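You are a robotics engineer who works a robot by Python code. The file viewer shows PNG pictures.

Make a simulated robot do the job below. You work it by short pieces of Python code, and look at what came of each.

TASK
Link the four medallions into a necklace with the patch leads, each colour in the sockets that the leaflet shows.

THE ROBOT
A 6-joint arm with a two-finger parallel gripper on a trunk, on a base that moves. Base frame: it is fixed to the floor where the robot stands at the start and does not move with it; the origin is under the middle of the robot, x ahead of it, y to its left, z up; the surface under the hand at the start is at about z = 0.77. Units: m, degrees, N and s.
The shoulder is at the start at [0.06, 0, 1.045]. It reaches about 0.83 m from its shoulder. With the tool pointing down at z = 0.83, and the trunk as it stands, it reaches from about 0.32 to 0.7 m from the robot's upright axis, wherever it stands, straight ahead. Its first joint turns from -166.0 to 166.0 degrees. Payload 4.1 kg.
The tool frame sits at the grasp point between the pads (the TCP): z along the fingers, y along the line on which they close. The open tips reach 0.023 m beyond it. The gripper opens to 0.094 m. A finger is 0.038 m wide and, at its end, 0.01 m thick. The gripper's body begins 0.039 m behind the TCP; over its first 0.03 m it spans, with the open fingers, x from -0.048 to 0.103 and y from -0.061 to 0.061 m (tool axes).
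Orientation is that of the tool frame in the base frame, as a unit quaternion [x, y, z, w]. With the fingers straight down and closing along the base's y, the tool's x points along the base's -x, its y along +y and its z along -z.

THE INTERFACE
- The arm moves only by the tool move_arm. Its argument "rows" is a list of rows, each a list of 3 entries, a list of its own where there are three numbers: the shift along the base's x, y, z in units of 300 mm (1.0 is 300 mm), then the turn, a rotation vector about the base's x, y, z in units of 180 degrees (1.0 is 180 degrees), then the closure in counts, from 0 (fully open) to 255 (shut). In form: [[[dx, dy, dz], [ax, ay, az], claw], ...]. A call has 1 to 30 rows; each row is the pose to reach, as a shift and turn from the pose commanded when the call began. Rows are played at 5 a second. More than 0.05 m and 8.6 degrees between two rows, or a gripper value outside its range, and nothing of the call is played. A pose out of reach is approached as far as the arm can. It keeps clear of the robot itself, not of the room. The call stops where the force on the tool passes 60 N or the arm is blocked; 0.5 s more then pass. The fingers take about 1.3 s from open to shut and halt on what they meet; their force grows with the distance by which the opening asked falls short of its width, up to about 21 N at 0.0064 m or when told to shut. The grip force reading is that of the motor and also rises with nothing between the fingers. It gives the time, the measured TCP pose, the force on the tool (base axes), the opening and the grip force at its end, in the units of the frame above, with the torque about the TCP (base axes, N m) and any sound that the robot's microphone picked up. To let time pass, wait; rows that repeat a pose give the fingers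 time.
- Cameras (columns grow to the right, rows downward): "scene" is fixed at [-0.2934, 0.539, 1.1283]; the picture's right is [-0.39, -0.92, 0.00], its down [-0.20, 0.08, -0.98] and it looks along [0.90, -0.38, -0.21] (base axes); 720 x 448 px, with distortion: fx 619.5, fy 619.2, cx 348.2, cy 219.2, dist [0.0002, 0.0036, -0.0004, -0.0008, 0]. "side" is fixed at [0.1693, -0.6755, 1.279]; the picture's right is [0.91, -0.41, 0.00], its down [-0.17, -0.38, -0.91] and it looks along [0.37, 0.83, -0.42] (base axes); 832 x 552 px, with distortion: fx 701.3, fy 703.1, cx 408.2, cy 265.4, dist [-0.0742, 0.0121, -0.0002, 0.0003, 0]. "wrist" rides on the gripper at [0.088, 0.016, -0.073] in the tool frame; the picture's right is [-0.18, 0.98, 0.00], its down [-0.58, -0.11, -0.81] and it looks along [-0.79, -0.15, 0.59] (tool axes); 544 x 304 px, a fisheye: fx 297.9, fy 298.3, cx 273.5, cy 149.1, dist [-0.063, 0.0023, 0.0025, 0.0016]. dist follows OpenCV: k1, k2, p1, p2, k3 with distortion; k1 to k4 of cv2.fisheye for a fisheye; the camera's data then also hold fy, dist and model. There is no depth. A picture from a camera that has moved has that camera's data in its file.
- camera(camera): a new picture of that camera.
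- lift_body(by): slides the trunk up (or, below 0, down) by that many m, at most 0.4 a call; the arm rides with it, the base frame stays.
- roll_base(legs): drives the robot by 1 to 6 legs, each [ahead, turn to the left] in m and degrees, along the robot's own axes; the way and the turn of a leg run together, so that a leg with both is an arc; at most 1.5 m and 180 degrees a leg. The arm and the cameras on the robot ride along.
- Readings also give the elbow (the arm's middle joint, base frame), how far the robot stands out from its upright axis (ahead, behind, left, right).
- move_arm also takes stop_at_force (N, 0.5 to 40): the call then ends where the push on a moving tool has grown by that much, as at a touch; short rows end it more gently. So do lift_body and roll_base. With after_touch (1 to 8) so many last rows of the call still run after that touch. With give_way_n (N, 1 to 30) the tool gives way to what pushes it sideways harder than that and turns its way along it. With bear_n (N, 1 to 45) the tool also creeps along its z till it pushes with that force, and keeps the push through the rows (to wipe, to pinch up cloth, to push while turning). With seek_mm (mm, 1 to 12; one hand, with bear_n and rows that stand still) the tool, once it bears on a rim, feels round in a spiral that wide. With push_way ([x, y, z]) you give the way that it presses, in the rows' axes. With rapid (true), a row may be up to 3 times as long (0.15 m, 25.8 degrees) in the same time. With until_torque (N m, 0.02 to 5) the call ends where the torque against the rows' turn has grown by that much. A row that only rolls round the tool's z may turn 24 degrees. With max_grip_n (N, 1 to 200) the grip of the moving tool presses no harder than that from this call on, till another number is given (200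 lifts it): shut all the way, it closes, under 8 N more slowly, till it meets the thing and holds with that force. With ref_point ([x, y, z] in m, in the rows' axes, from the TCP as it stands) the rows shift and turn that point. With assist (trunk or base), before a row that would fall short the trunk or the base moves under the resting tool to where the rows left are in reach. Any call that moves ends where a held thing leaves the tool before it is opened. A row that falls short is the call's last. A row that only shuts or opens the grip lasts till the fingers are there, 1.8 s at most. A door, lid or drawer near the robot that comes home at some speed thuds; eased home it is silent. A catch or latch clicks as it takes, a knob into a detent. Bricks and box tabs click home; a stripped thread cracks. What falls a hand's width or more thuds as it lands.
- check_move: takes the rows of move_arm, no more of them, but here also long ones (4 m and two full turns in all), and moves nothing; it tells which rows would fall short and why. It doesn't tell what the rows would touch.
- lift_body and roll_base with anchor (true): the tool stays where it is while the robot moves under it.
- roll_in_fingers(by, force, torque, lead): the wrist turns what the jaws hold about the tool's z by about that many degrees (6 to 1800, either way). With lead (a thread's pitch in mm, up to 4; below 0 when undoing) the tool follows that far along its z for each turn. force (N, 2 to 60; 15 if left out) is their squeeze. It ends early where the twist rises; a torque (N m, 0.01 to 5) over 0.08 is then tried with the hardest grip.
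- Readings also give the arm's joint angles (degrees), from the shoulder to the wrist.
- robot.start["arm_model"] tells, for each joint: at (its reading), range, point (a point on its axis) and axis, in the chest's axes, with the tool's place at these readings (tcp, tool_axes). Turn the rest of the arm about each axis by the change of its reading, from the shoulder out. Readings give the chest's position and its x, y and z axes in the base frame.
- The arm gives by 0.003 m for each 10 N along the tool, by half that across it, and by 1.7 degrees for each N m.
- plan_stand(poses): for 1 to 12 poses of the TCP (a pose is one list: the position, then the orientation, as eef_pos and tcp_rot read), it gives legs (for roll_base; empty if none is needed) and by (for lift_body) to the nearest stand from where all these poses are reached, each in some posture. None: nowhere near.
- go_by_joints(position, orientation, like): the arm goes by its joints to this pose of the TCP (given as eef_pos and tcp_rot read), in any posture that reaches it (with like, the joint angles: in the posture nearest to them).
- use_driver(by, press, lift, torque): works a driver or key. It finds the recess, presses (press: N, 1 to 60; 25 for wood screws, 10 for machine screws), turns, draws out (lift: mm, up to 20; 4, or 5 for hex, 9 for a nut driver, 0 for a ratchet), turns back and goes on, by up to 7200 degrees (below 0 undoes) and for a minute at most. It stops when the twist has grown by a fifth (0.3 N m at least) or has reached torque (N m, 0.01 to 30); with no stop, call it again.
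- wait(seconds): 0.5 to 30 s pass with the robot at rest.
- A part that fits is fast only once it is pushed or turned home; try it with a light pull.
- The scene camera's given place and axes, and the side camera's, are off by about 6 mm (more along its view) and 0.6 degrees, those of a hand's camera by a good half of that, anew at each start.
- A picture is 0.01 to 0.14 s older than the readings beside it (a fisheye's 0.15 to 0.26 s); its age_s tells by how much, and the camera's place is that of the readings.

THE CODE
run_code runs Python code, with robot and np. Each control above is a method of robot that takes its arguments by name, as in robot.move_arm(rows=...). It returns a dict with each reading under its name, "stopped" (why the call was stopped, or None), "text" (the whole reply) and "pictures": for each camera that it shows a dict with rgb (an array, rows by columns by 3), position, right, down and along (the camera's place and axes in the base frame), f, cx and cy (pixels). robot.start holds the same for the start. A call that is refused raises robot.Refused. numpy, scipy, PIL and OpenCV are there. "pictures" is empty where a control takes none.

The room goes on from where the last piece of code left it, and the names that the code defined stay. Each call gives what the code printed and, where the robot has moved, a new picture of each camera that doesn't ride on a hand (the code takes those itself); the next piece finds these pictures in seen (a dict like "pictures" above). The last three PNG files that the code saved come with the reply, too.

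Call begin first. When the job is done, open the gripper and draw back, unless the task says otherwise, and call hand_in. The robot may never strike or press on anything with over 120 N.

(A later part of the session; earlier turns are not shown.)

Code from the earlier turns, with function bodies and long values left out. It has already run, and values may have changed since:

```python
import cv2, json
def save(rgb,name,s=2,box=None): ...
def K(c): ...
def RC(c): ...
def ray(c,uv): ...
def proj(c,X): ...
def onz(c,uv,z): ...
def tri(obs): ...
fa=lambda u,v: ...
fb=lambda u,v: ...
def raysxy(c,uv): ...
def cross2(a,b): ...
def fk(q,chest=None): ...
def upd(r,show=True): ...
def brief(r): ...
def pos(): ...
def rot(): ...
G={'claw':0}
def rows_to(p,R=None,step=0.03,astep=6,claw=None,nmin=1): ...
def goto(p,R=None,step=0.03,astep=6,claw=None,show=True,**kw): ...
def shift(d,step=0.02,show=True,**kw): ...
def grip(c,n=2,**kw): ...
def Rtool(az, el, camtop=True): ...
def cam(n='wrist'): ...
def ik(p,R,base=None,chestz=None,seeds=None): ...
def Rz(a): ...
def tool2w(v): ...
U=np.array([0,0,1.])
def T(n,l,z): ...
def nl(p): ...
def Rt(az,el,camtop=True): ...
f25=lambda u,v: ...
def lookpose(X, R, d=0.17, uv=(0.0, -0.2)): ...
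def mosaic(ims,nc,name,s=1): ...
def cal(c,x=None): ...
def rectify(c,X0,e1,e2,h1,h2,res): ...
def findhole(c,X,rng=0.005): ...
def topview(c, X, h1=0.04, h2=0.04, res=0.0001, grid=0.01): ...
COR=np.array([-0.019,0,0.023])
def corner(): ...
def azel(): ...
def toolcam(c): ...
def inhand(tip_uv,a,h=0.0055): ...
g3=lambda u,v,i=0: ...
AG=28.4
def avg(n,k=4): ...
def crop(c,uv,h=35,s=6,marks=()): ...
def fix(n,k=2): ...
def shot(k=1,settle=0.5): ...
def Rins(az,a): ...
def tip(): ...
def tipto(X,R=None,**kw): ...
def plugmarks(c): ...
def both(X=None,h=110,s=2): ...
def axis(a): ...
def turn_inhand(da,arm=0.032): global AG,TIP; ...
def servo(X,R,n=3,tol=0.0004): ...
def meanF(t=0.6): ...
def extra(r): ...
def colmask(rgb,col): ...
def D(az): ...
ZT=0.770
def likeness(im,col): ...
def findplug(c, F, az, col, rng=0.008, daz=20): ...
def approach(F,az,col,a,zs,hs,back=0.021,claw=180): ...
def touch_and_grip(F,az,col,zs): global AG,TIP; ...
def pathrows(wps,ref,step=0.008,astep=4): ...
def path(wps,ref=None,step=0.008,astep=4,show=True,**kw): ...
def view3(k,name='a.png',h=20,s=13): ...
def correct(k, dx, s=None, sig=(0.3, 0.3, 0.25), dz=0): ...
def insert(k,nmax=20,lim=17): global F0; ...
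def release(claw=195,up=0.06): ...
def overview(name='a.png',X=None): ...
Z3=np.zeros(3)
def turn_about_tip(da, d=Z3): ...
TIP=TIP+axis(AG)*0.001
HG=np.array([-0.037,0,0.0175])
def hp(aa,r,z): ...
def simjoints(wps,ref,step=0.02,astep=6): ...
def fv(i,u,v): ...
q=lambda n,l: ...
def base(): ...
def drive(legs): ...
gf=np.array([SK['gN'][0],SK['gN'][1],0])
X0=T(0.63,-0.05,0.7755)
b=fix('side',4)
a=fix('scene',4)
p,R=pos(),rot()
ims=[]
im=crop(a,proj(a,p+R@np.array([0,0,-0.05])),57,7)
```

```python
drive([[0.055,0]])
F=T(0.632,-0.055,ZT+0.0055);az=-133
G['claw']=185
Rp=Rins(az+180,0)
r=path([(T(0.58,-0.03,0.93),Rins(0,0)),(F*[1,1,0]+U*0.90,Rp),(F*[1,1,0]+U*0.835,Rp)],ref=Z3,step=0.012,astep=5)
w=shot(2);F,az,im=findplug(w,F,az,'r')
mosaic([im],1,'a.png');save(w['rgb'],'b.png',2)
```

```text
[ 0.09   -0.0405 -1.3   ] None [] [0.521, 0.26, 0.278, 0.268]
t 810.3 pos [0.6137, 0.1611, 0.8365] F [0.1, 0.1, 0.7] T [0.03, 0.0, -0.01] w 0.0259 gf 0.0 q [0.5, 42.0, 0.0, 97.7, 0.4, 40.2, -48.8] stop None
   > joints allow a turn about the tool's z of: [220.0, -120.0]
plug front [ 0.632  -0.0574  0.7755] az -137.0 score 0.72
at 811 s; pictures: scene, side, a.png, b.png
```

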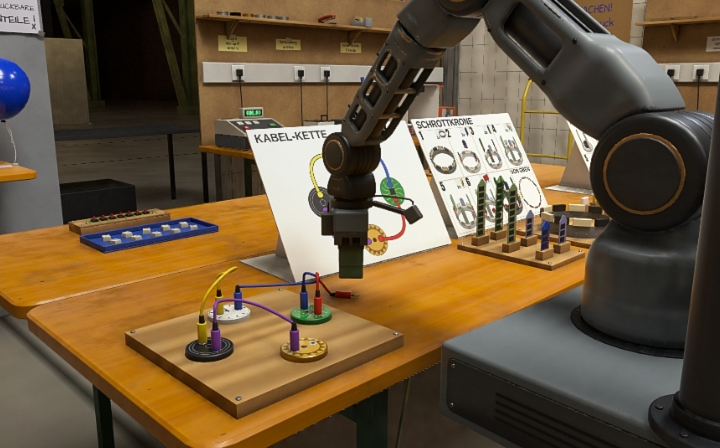

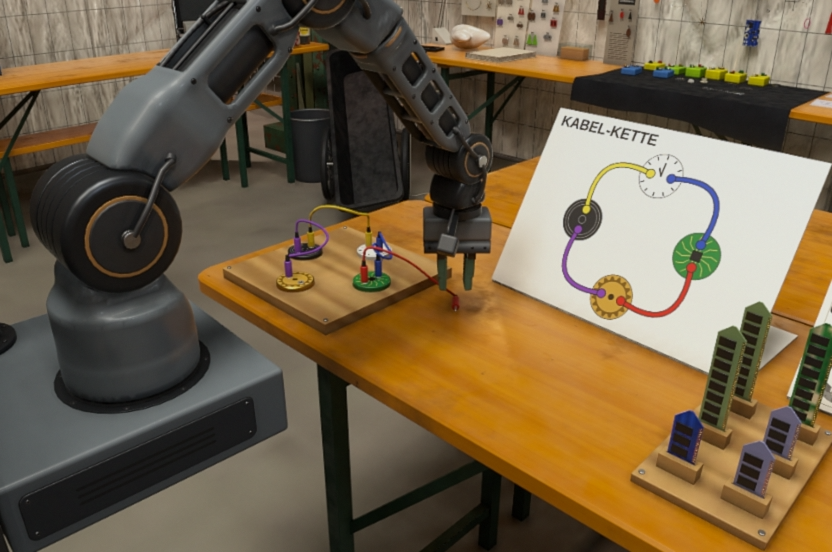

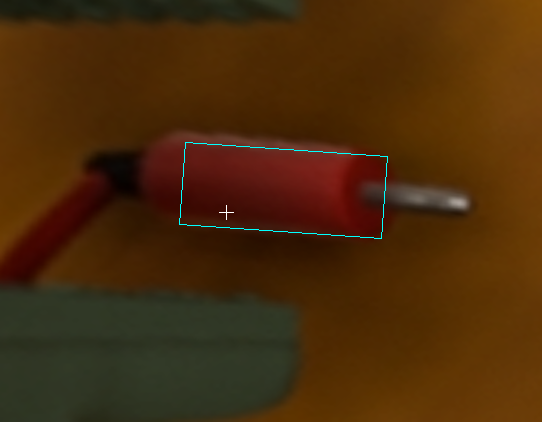

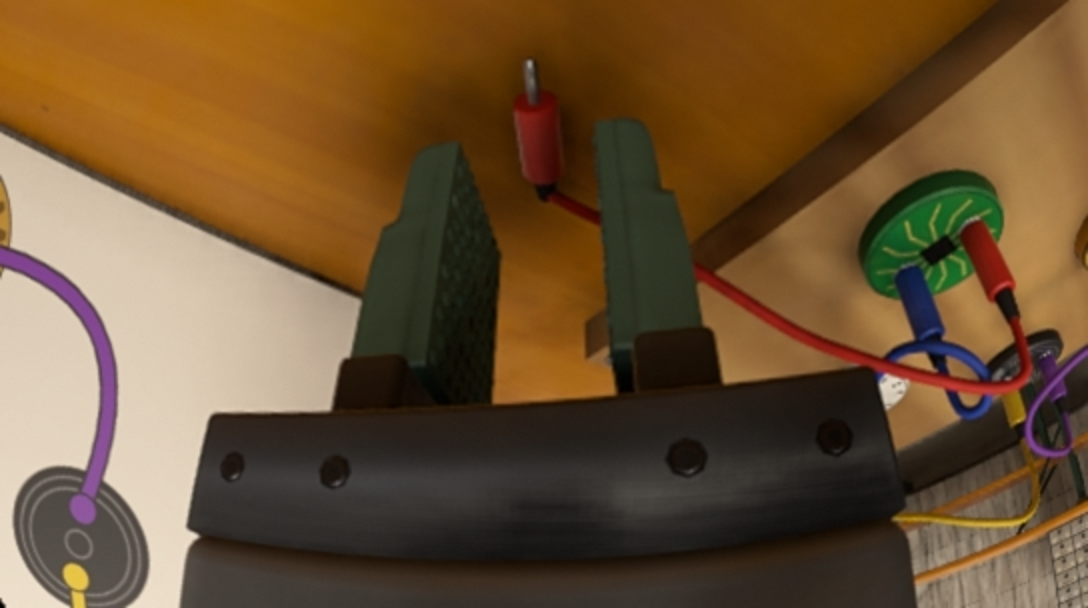

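```python
F=F-D(az)*0.003
Rp=Rins(az+180,0)
r=path([(F*[1,1,0]+U*0.812,Rp)],ref=Z3,step=0.005,astep=3,stop_at_force=3,show=False)
w=shot(2);F2,az2,im1=findplug(w,F,az,'r');print(nl(pos()),azel())
r=path([(F*[1,1,0]+U*0.797,Rp)],ref=Z3,step=0.003,astep=3,stop_at_force=3,show=False)
r=shift([0,0,-0.008],step=0.0006,stop_at_force=2.0)
w=shot(2);F2,az2,im2=findplug(w,F,az,'r');print(nl(pos()),azel())
mosaic([im1,im2],2,'a.png');save(w['rgb'],'b.png',2)
```

```text
plug front [ 0.6306 -0.0597  0.7755] az -134.0 score 0.68
[ 0.6351 -0.0563  0.8114] [63.47 89.79  0.07]
t 816.9 pos [0.6148, 0.1608, 0.7937] F [0.3, -0.6, 1.0] T [-0.03, 0.0, -0.02] w 0.0259 gf 0.1 q [0.3, 47.9, 0.0, 96.0, -0.3, 36.6, -44.5] stop stopped in row 11: the force on the tool changed by as much as was asked; the commanded pose now lies on the row's line, as far along as the tool got
   > joints allow a turn about the tool's z of: [210.0, -120.0]
   > stopped in row 11: the force on the tool changed by as much as was asked; the commanded pose now lies on the row's line, as far along as the tool got
plug front [ 0.6299 -0.059   0.7755] az -139.0 score 0.73
[ 0.6334 -0.054   0.7922] [-170.41   89.58    0.23]
at 817 s; pictures: scene, side, a.png, b.png
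```

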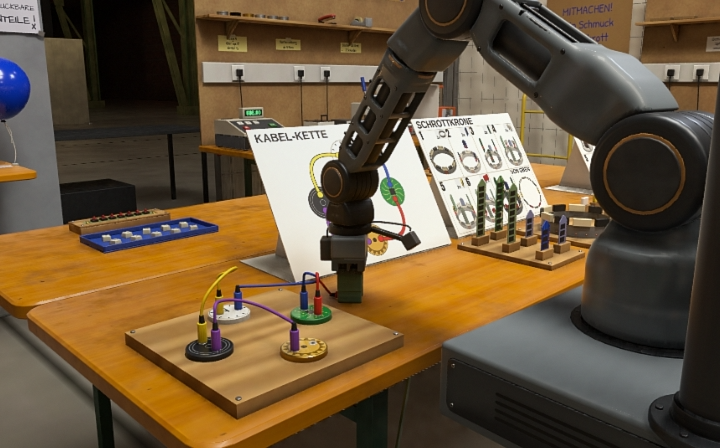

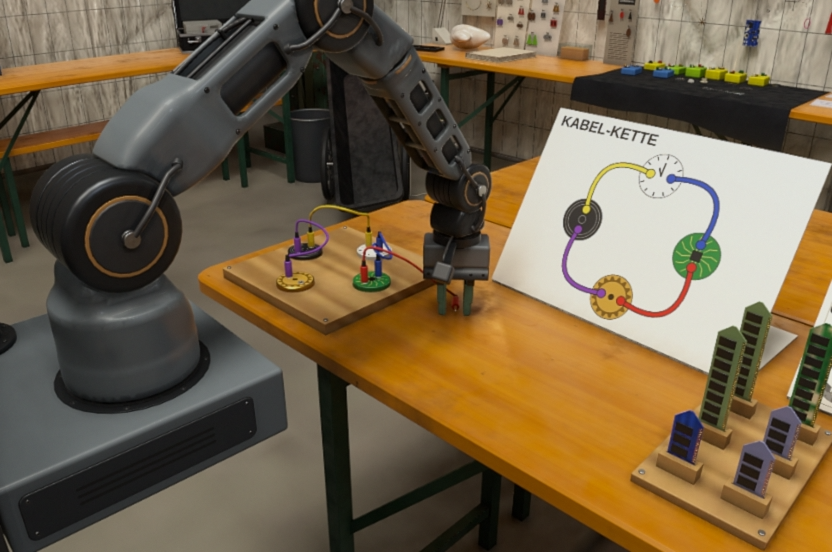

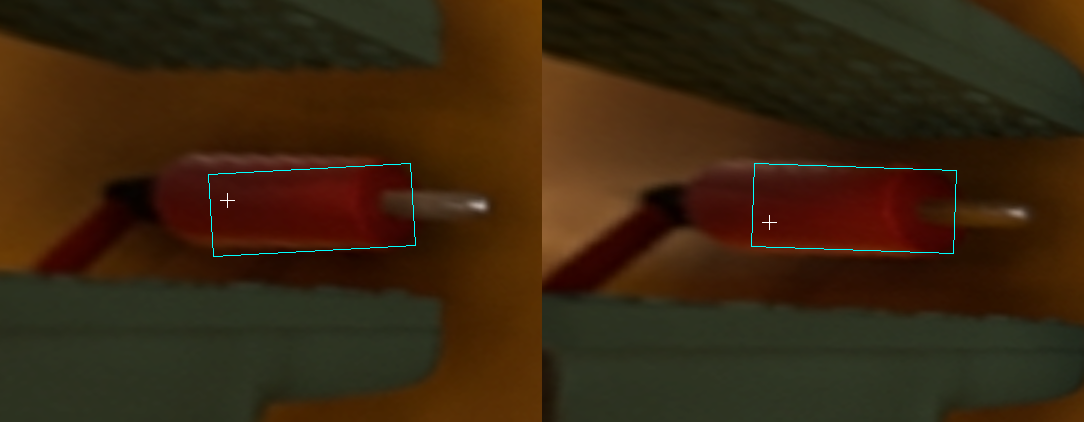

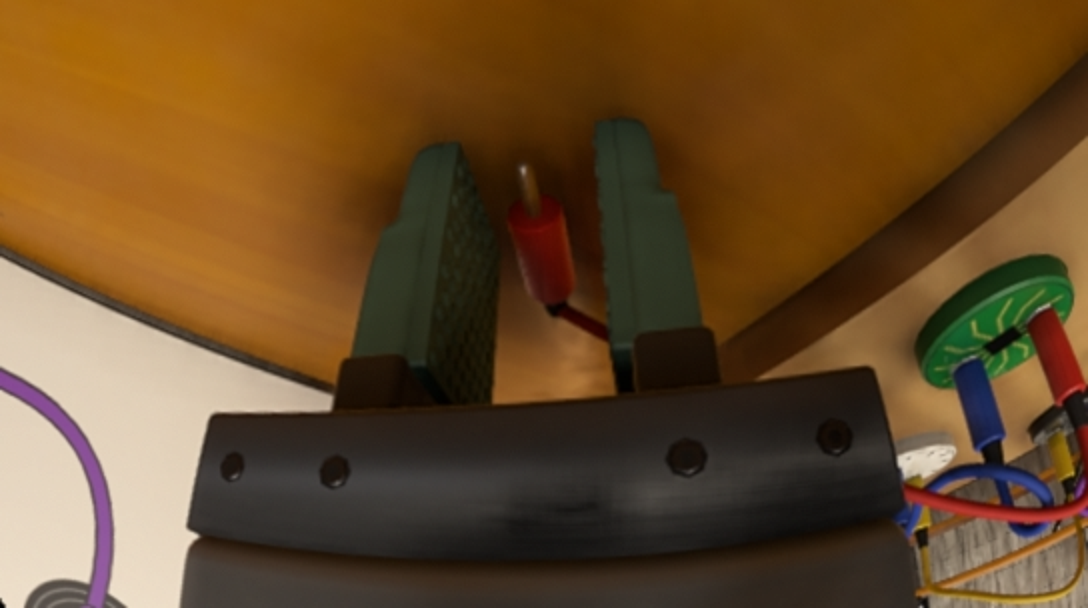

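```python
shift([0,0,0.001],step=0.001,show=False)
grip(255,3);shot()
print('hinge',nl(pos()+rot()@HG),np.linalg.norm((pos()+rot()@HG-gf)[:2]))
shift([0,0,0.012],step=0.004,show=False);shot()
zh=0.790
wps=[(hp(-55,0.135,zh),Rins(35,0)),(hp(-70,0.135,zh),Rins(25,0)),(hp(-85,0.135,zh),Rins(15,0)),(hp(-100,0.135,zh),Rins(5,0))]
r=path(wps,ref=HG,step=0.005,astep=3,stop_at_force=3)
w=shot(2);save(w['rgb'],'b.png',2)
overview('a.png',T(0.57,0.02,0.8))
```

```text
t 819.2 pos [0.6153, 0.1611, 0.7934] F [0.4, -0.4, 0.2] T [-0.01, 0.0, -0.01] w 0.0108 gf 21.0 q [0.3, 47.9, 0.0, 95.8, -0.3, 36.8, -44.6] stop None
   > mean force: [0.11, -0.14, 0.0]
   > joints allow a turn about the tool's z of: [210.0, -120.0]
hinge [ 0.6601 -0.0291  0.776 ] 0.14104784760672712
t 827.3 pos [0.495, 0.109, 0.8088] F [-0.1, -0.9, -0.2] T [0.01, 0.01, -0.02] w 0.0108 gf 21.2 q [2.2, 31.4, 0.0, 127.0, 0.1, 21.2, -8.7] stop None
   > joints allow a turn about the tool's z of: [180.0, -160.0]
at 828 s; pictures: scene, side, b.png, a.png
```

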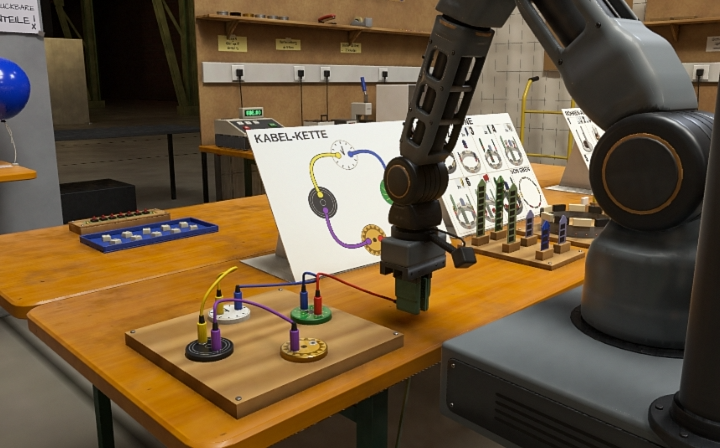

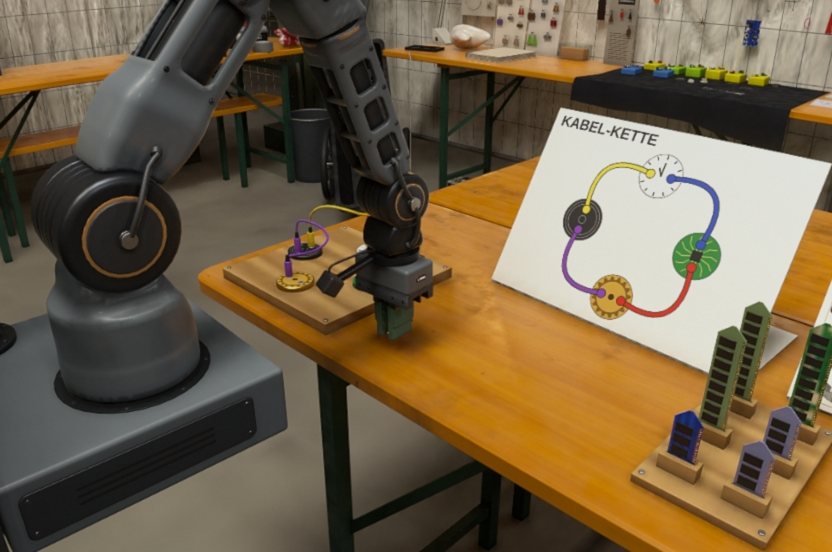

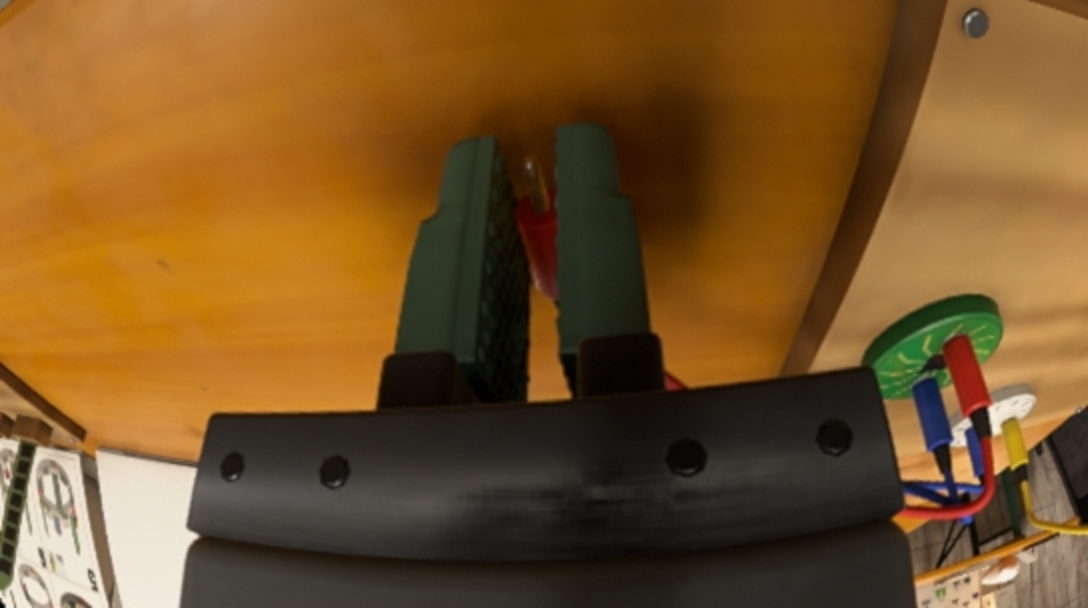

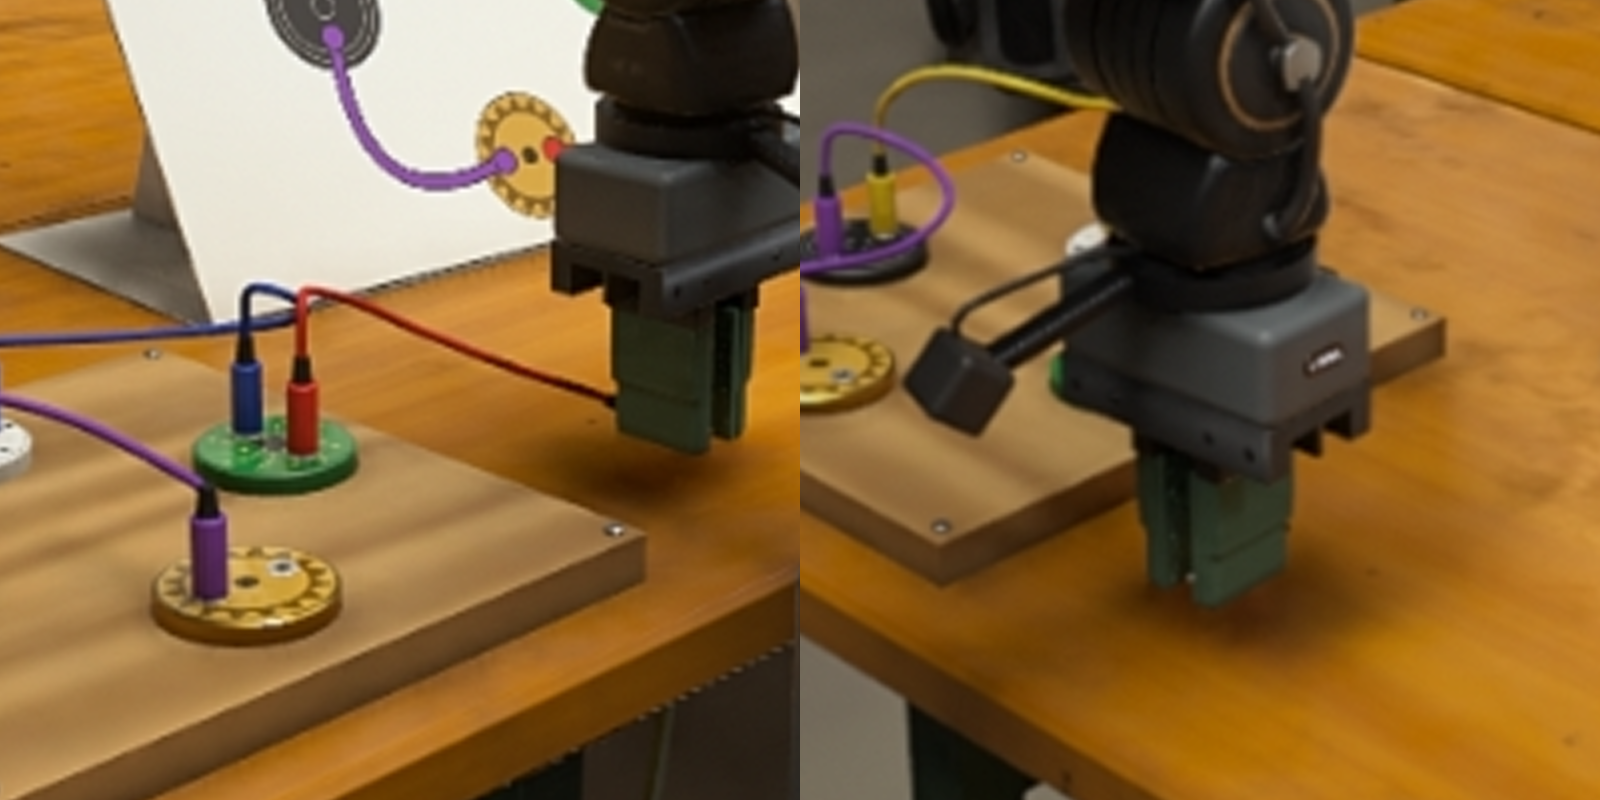

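```python
r=path([(hp(-88,0.138,zh),Rins(17,0)),(hp(-76,0.140,zh-0.005),Rins(27,0))],ref=HG,step=0.005,astep=3,stop_at_force=3,show=False);shot()
r=shift([0,0,-0.014],step=0.0008,stop_at_force=2.0)
shift([0,0,0.0007],step=0.001,show=False)
grip(185,3);upd(robot.wait(seconds=1.5),False)
w=shot(2);F=pos()*[1,1,0]+U*(ZT+0.0055);az=-153
F2,az2,im1=findplug(w,F,az,'r')
shift([0,0,0.05],step=0.008,show=False);upd(robot.wait(seconds=1.0),False)
w=shot(2);F,az,im2=findplug(w,F2,az2,'r')
mosaic([im1,im2],2,'a.png');save(w['rgb'],'b.png',2)
```

```text
t 834.2 pos [0.5567, 0.1141, 0.7944] F [-0.2, 1.0, -0.1] T [-0.01, -0.02, -0.03] w 0.0108 gf 20.9 q [4.0, 40.1, 0.0, 112.7, -0.5, 27.5, -31.3] stop stopped in row 12: the force on the tool changed by as much as was asked; the commanded pose now lies on the row's line, as far along as the tool got
   > joints allow a turn about the tool's z of: [200.0, -140.0]
   > stopped in row 12: the force on the tool changed by as much as was asked; the commanded pose now lies on the row's line, as far along as the tool got
t 835.9 pos [0.5567, 0.1141, 0.7948] F [-1.1, 0.2, 0.3] T [-0.02, 0.03, -0.01] w 0.0254 gf 0.1 q [4.0, 40.0, 0.0, 112.7, -0.5, 27.5, -31.3] stop None
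   > mean force: [-0.03, 0.23, -0.01]
   > joints allow a turn about the tool's z of: [200.0, -140.0]
plug front [ 0.5591 -0.0822  0.7755] az -144.0 score 0.69
plug front [ 0.5601 -0.0814  0.7755] az -151.0 score 0.78
at 841 s; pictures: scene, side, a.png, b.png
```

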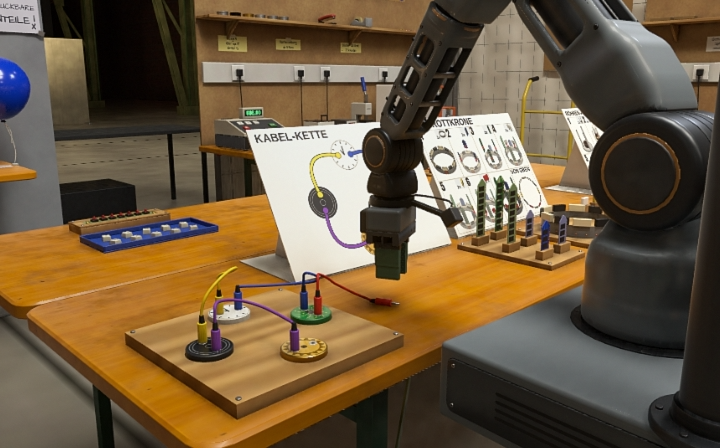

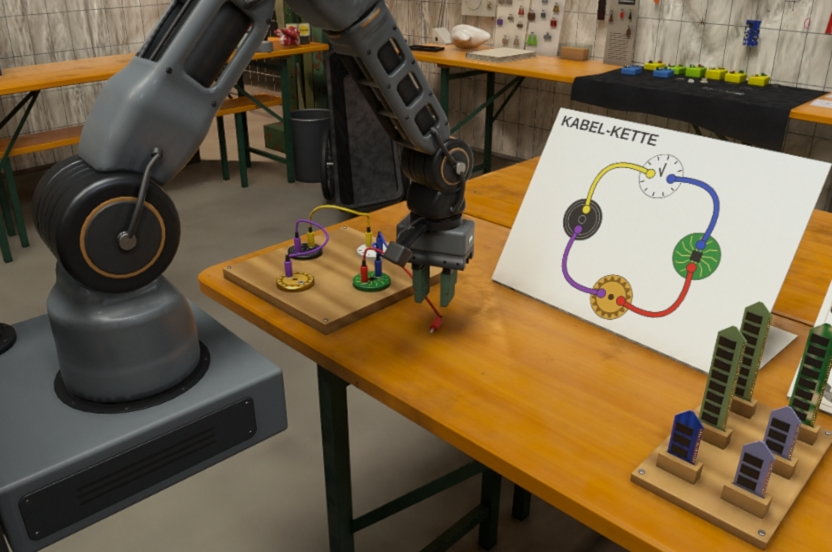

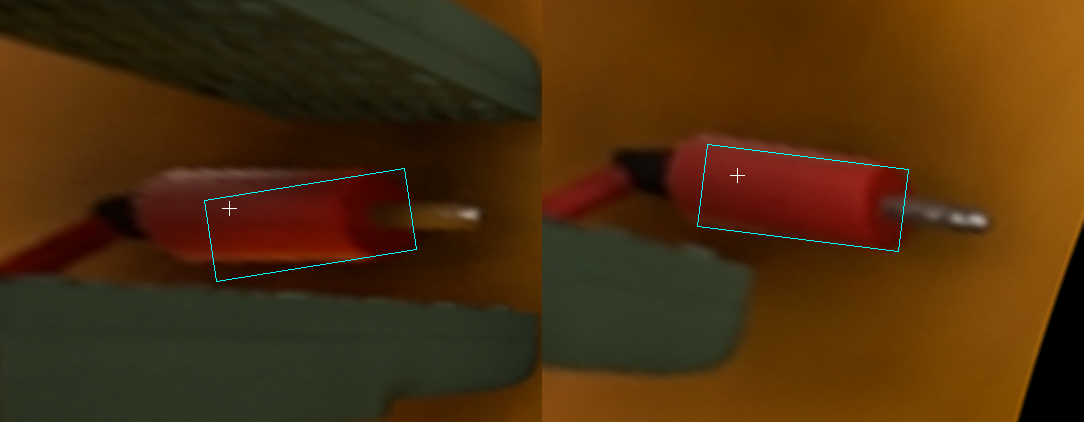

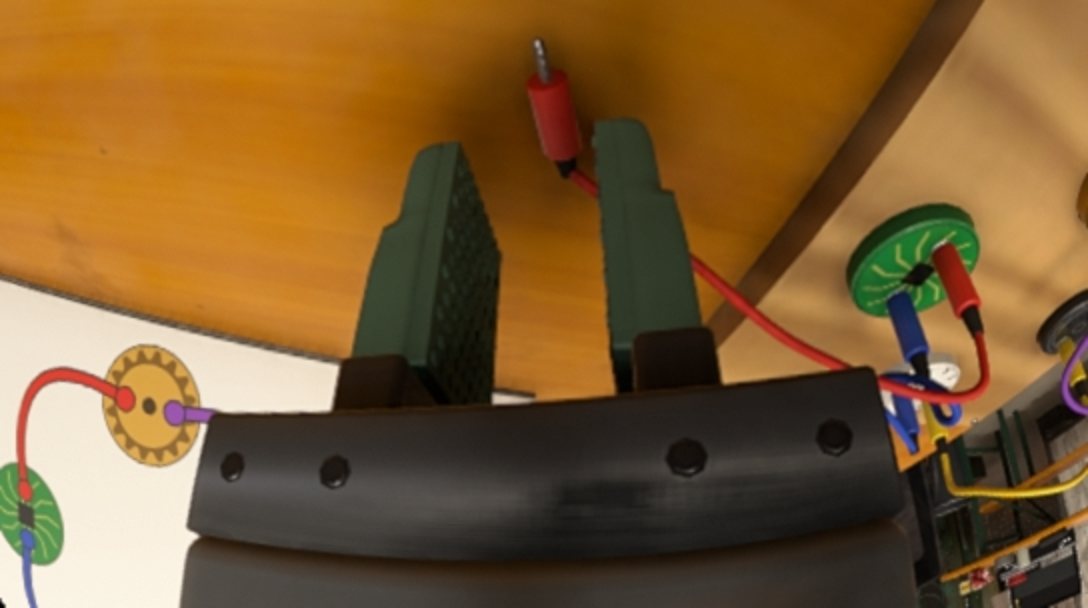

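```python
F=F-D(az)*0.0025
A=33
R1=Rt(az,A);Xc=(F-D(az)*0.021)*[1,1,0]
wps=[(Xc+U*0.89,Rins(az+180,0)),(Xc+U*0.87,R1),(Xc+U*0.83,R1)]
print(ik(Xc+U*ZT-R1@COR,R1))
G['claw']=182
r=path(wps,ref=COR,step=0.008,astep=4)
w=shot(2);F,az,im=findplug(w,F,az,'r');save(w['rgb'],'b.png',2)
mosaic(both(T(0.64,-0.01,0.85),110,3),2,'a.png')
```

```text
[array([ -6. ,  70.5,   0. ,  64.6, -20.5,  98.8, -17.1]), array([ -6. ,  70.5,   0. ,  64.6, 159.5, -98.8, 162.9])]
t 847.7 pos [0.575, 0.1358, 0.8593] F [0.1, -0.5, -0.6] T [0.01, -0.01, 0.0] w 0.0268 gf 0.0 q [-6.1, 62.2, 0.0, 69.3, -20.4, 102.2, -18.4] stop None
   > joints allow a turn about the tool's z of: [190.0, -150.0]
plug front [ 0.5624 -0.0794  0.7755] az -153.0 score 0.70
at 848 s; pictures: scene, side, b.png, a.png
```

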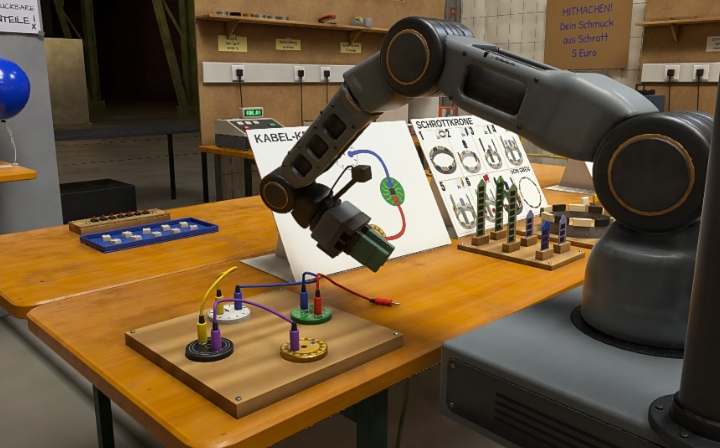

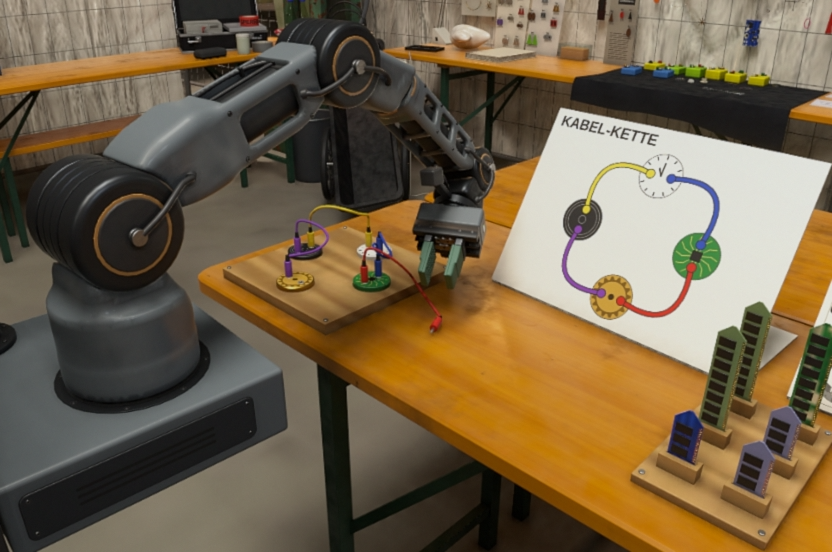

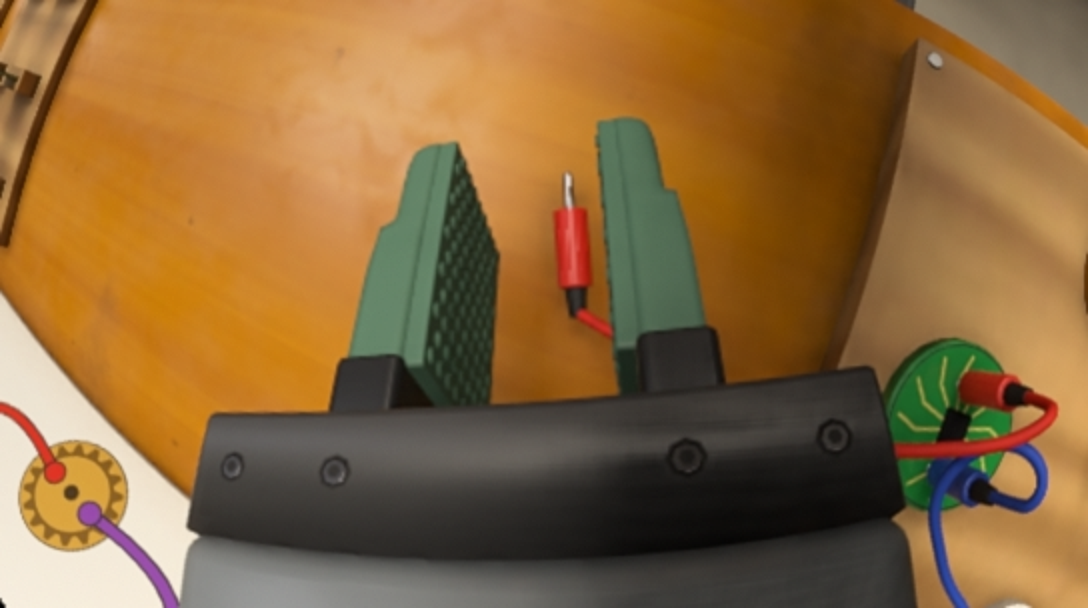

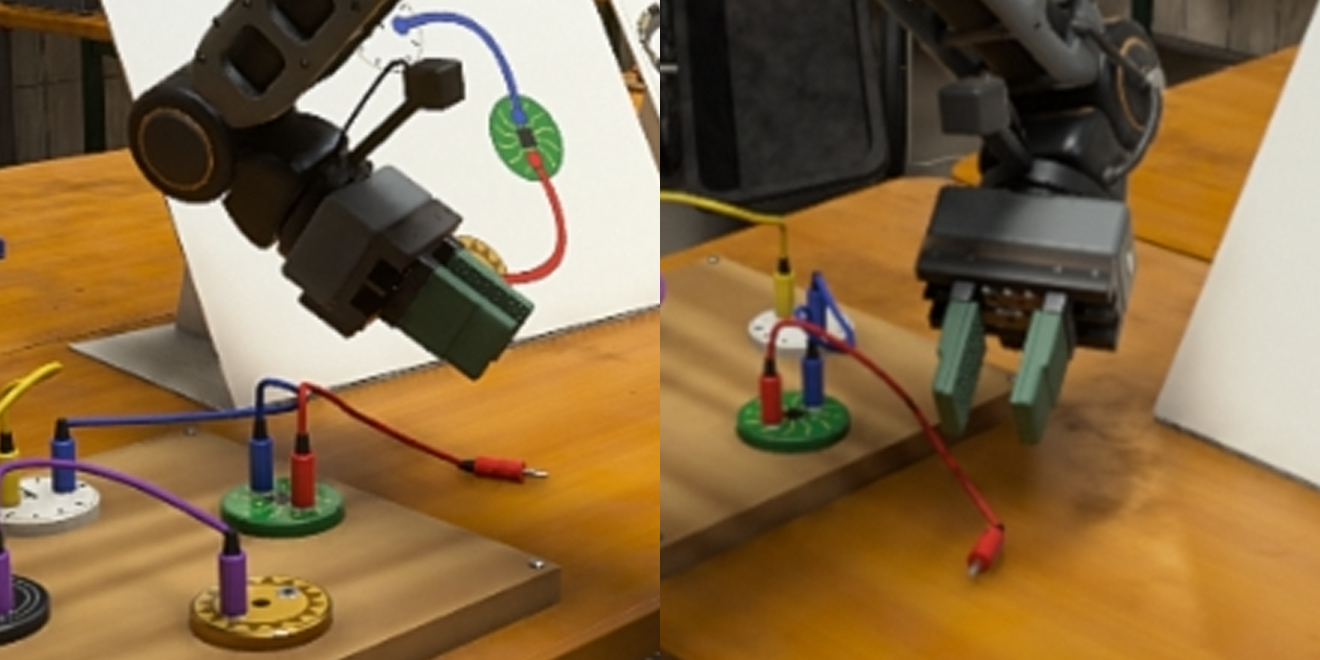

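```python
F,az=approach(F,az,'r',A,ZT,(0.035,0.02,0.012,0.007),back=0.021,claw=182)
mosaic(both(T(0.64,-0.01,0.83),110,3),2,'b.png')
```

```text
plug front [ 0.5605 -0.0779  0.7755] az -153.0 score 0.71
  corner behind front 21.3, lateral 0.6, height 34.3 [-152.63   33.17   -0.27]
plug front [ 0.5616 -0.0798  0.7755] az -153.0 score 0.71
  corner behind front 20.6, lateral -1.0, height 21.2 [-153.02   32.96    0.19]
plug front [ 0.5615 -0.0794  0.7755] az -153.0 score 0.71
  corner behind front 20.6, lateral 0.4, height 9.9 [-152.92   33.02    0.15]
plug front [ 0.5619 -0.079   0.7755] az -153.0 score 0.69
  corner behind front 21.1, lateral -0.5, height 6.1 [-153.17   33.14   -0.3 ]
at 854 s; pictures: scene, side, a.png, b.png
```

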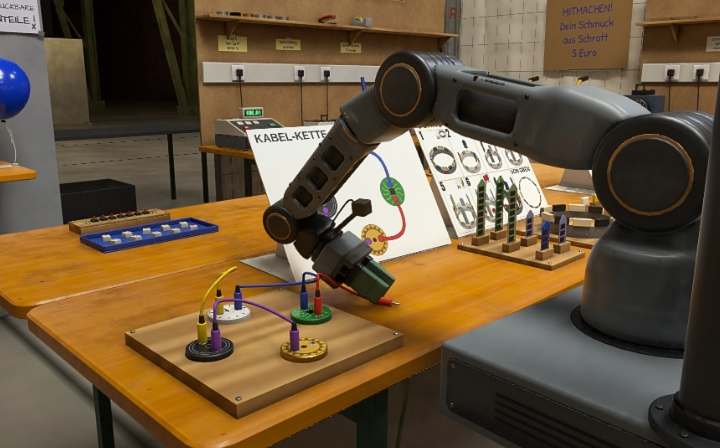

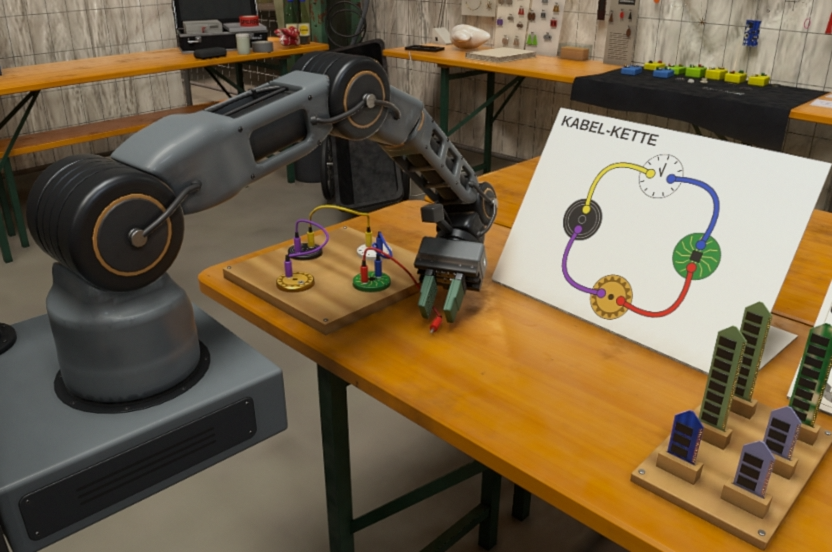

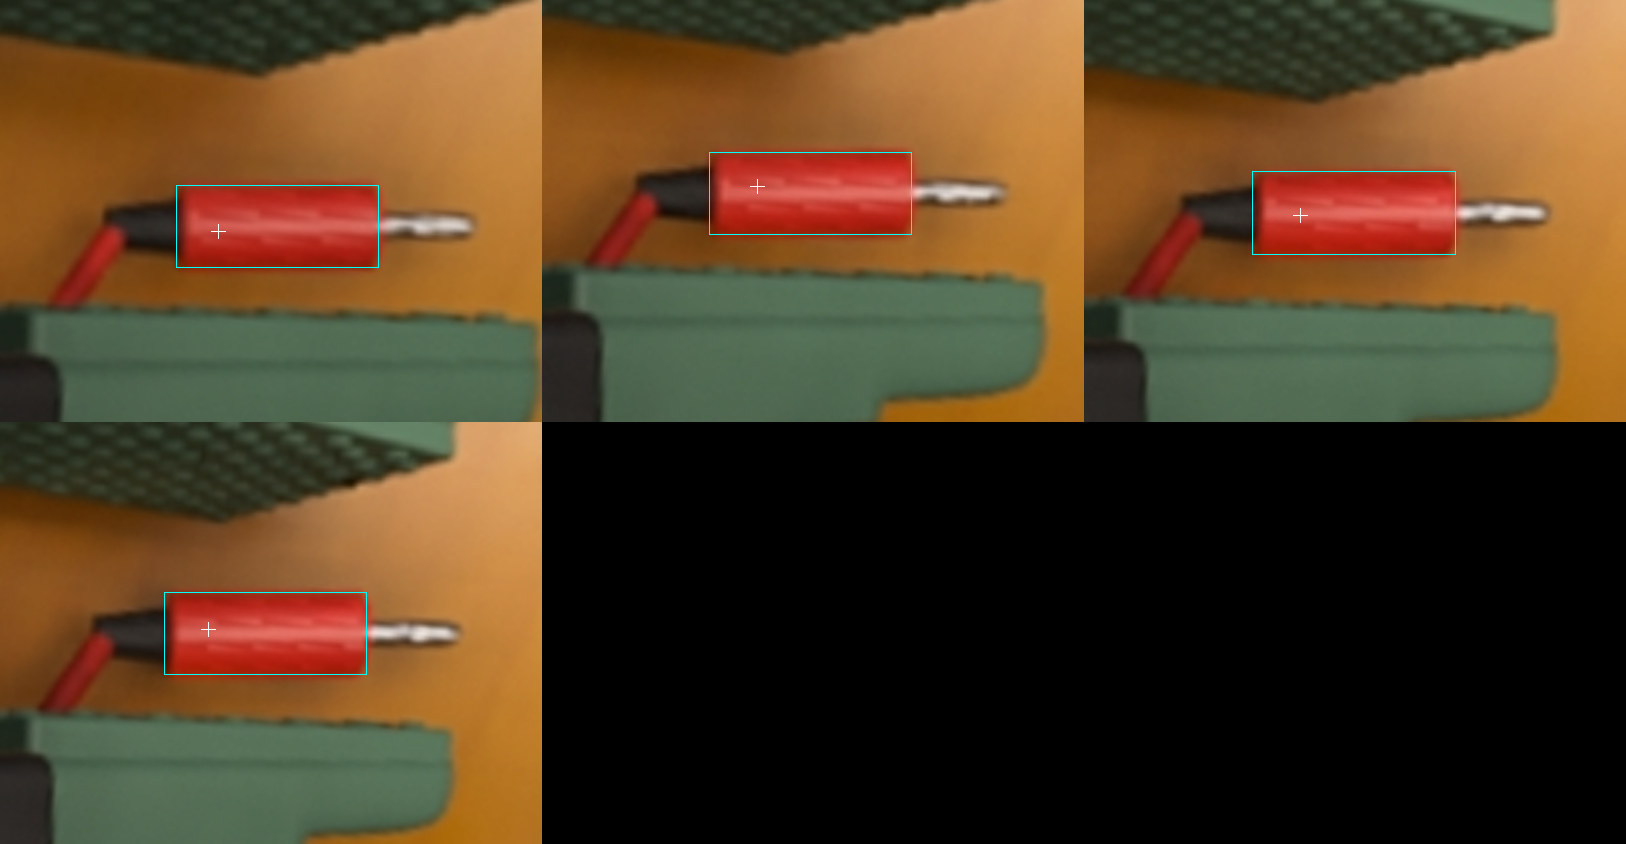

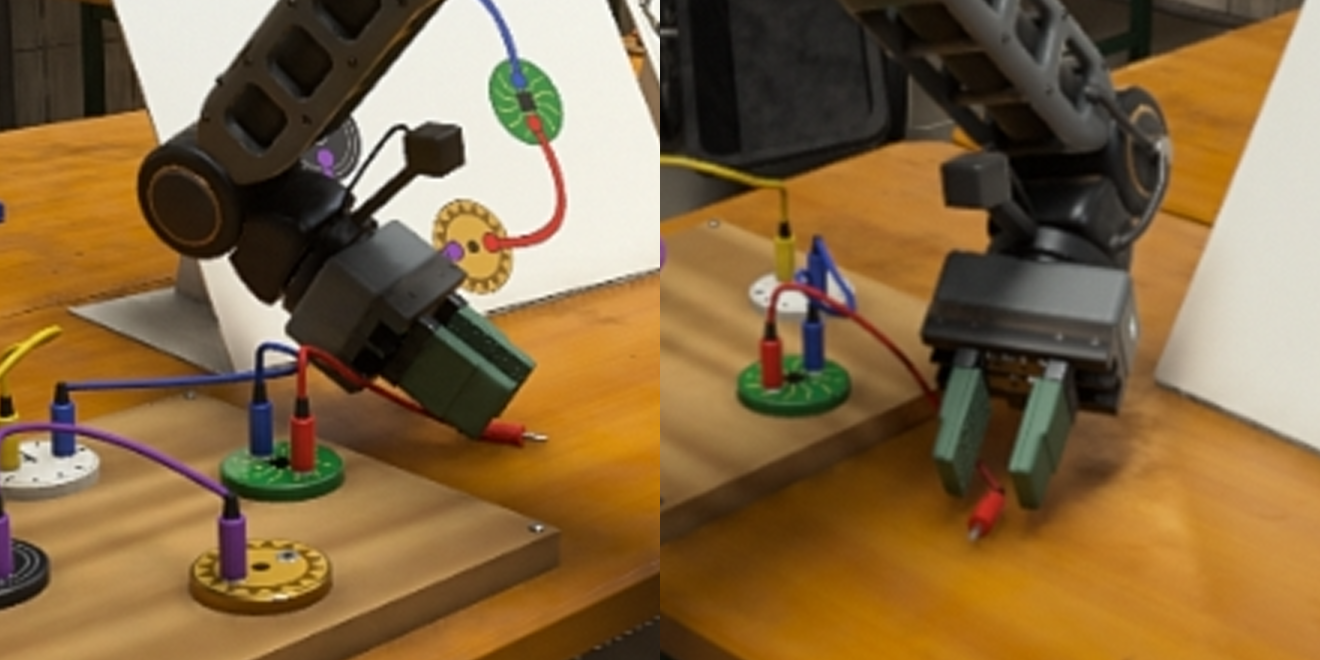

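```python
ok=touch_and_grip(F,az,'r',ZT);print(ok)
mosaic(both(T(0.60,-0.01,0.81),80,4),2,'b.png')
```

```text
touch corner h -0.2
plug front [ 0.5618 -0.081   0.7755] az -153.0 score 0.71
  corner behind front 21.7, lateral 1.0 [-153.18   33.07   -0.29]
t 859.9 pos [0.5763, 0.1358, 0.7982] F [-0.1, 0.9, -0.2] T [0.01, 0.03, 0.0] w 0.0108 gf 21.2 q [-5.5, 70.9, 0.0, 63.9, -19.1, 99.5, -15.8] stop None
   > mean force: [0.02, 0.0, 0.2]
   > joints allow a turn about the tool's z of: [180.0, -150.0]
TIP [0.004  0.     0.0482] 33.07 width 0.0108
True
at 862 s; pictures: scene, side, a.png, b.png
```

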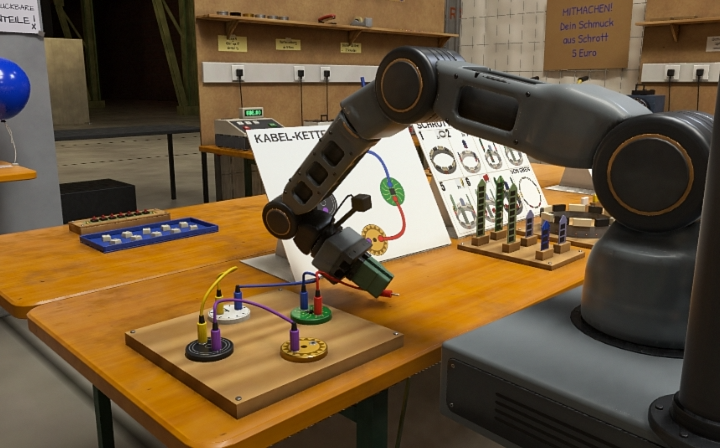

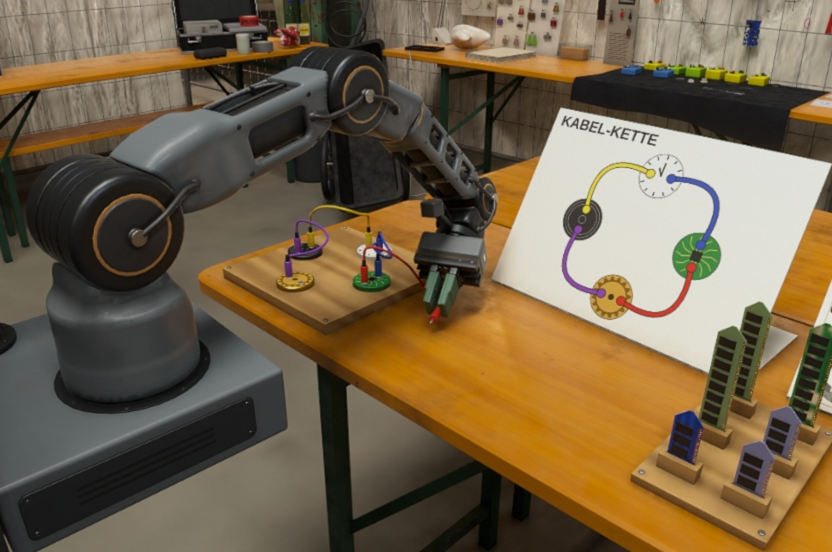

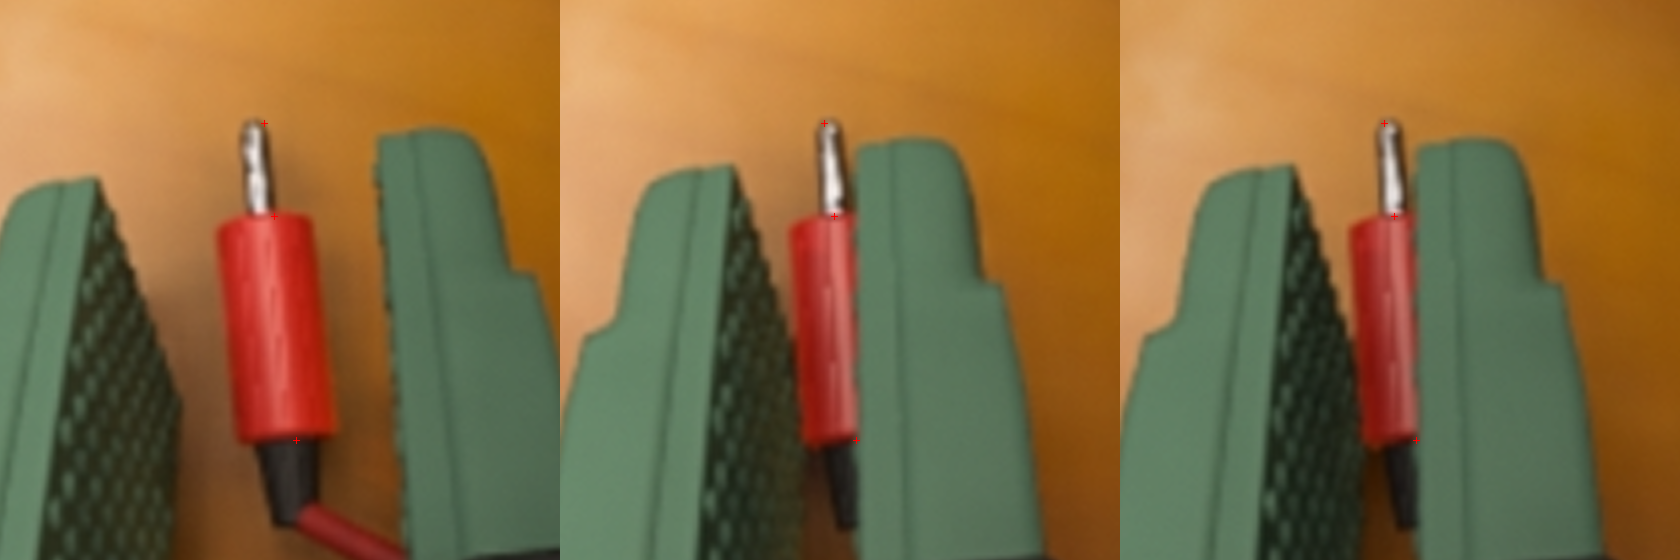

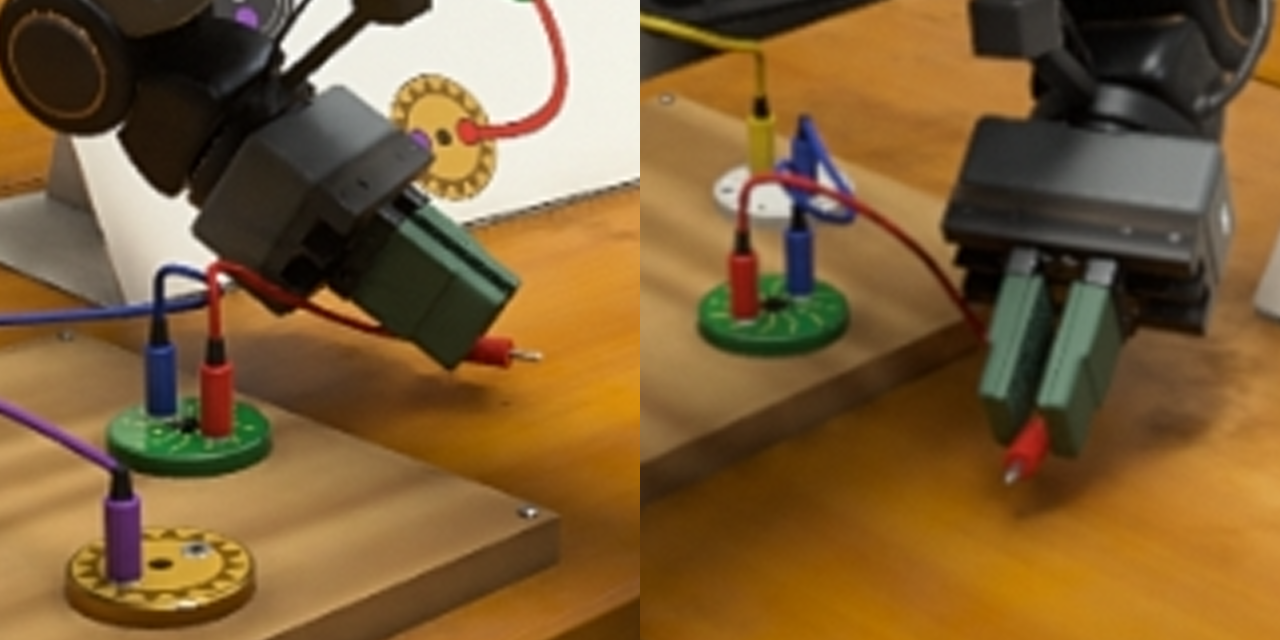

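```python
turn_inhand(2.0)
HN=TIP-axis(AG)*0.049
X=pos()+rot()@HN;print(nl(X),np.linalg.norm((X-gf)[:2]))
wps=[(hp(-80,0.135,0.82),Rt(-153,36)),(hp(-92,0.13,0.86),Rt(-153,62)),(hp(-108,0.125,0.875),Rins(30,0))]
r=path(wps,ref=HN,step=0.006,astep=3,stop_at_force=3)
w=shot(2);save(w['rgb'],'b.png',2)
overview('a.png',T(0.55,0.03,0.84))
```

```text
[ 0.5951 -0.064   0.7892] 0.14107259721011534
t 867.7 pos [0.493, 0.114, 0.8837] F [-0.7, -0.7, 0.4] T [0.0, 0.01, 0.0] w 0.0108 gf 21.0 q [1.2, 19.3, 0.0, 127.3, -0.5, 33.7, -32.0] stop None
   > joints allow a turn about the tool's z of: [200.0, -140.0]
at 868 s; pictures: scene, side, b.png, a.png
```

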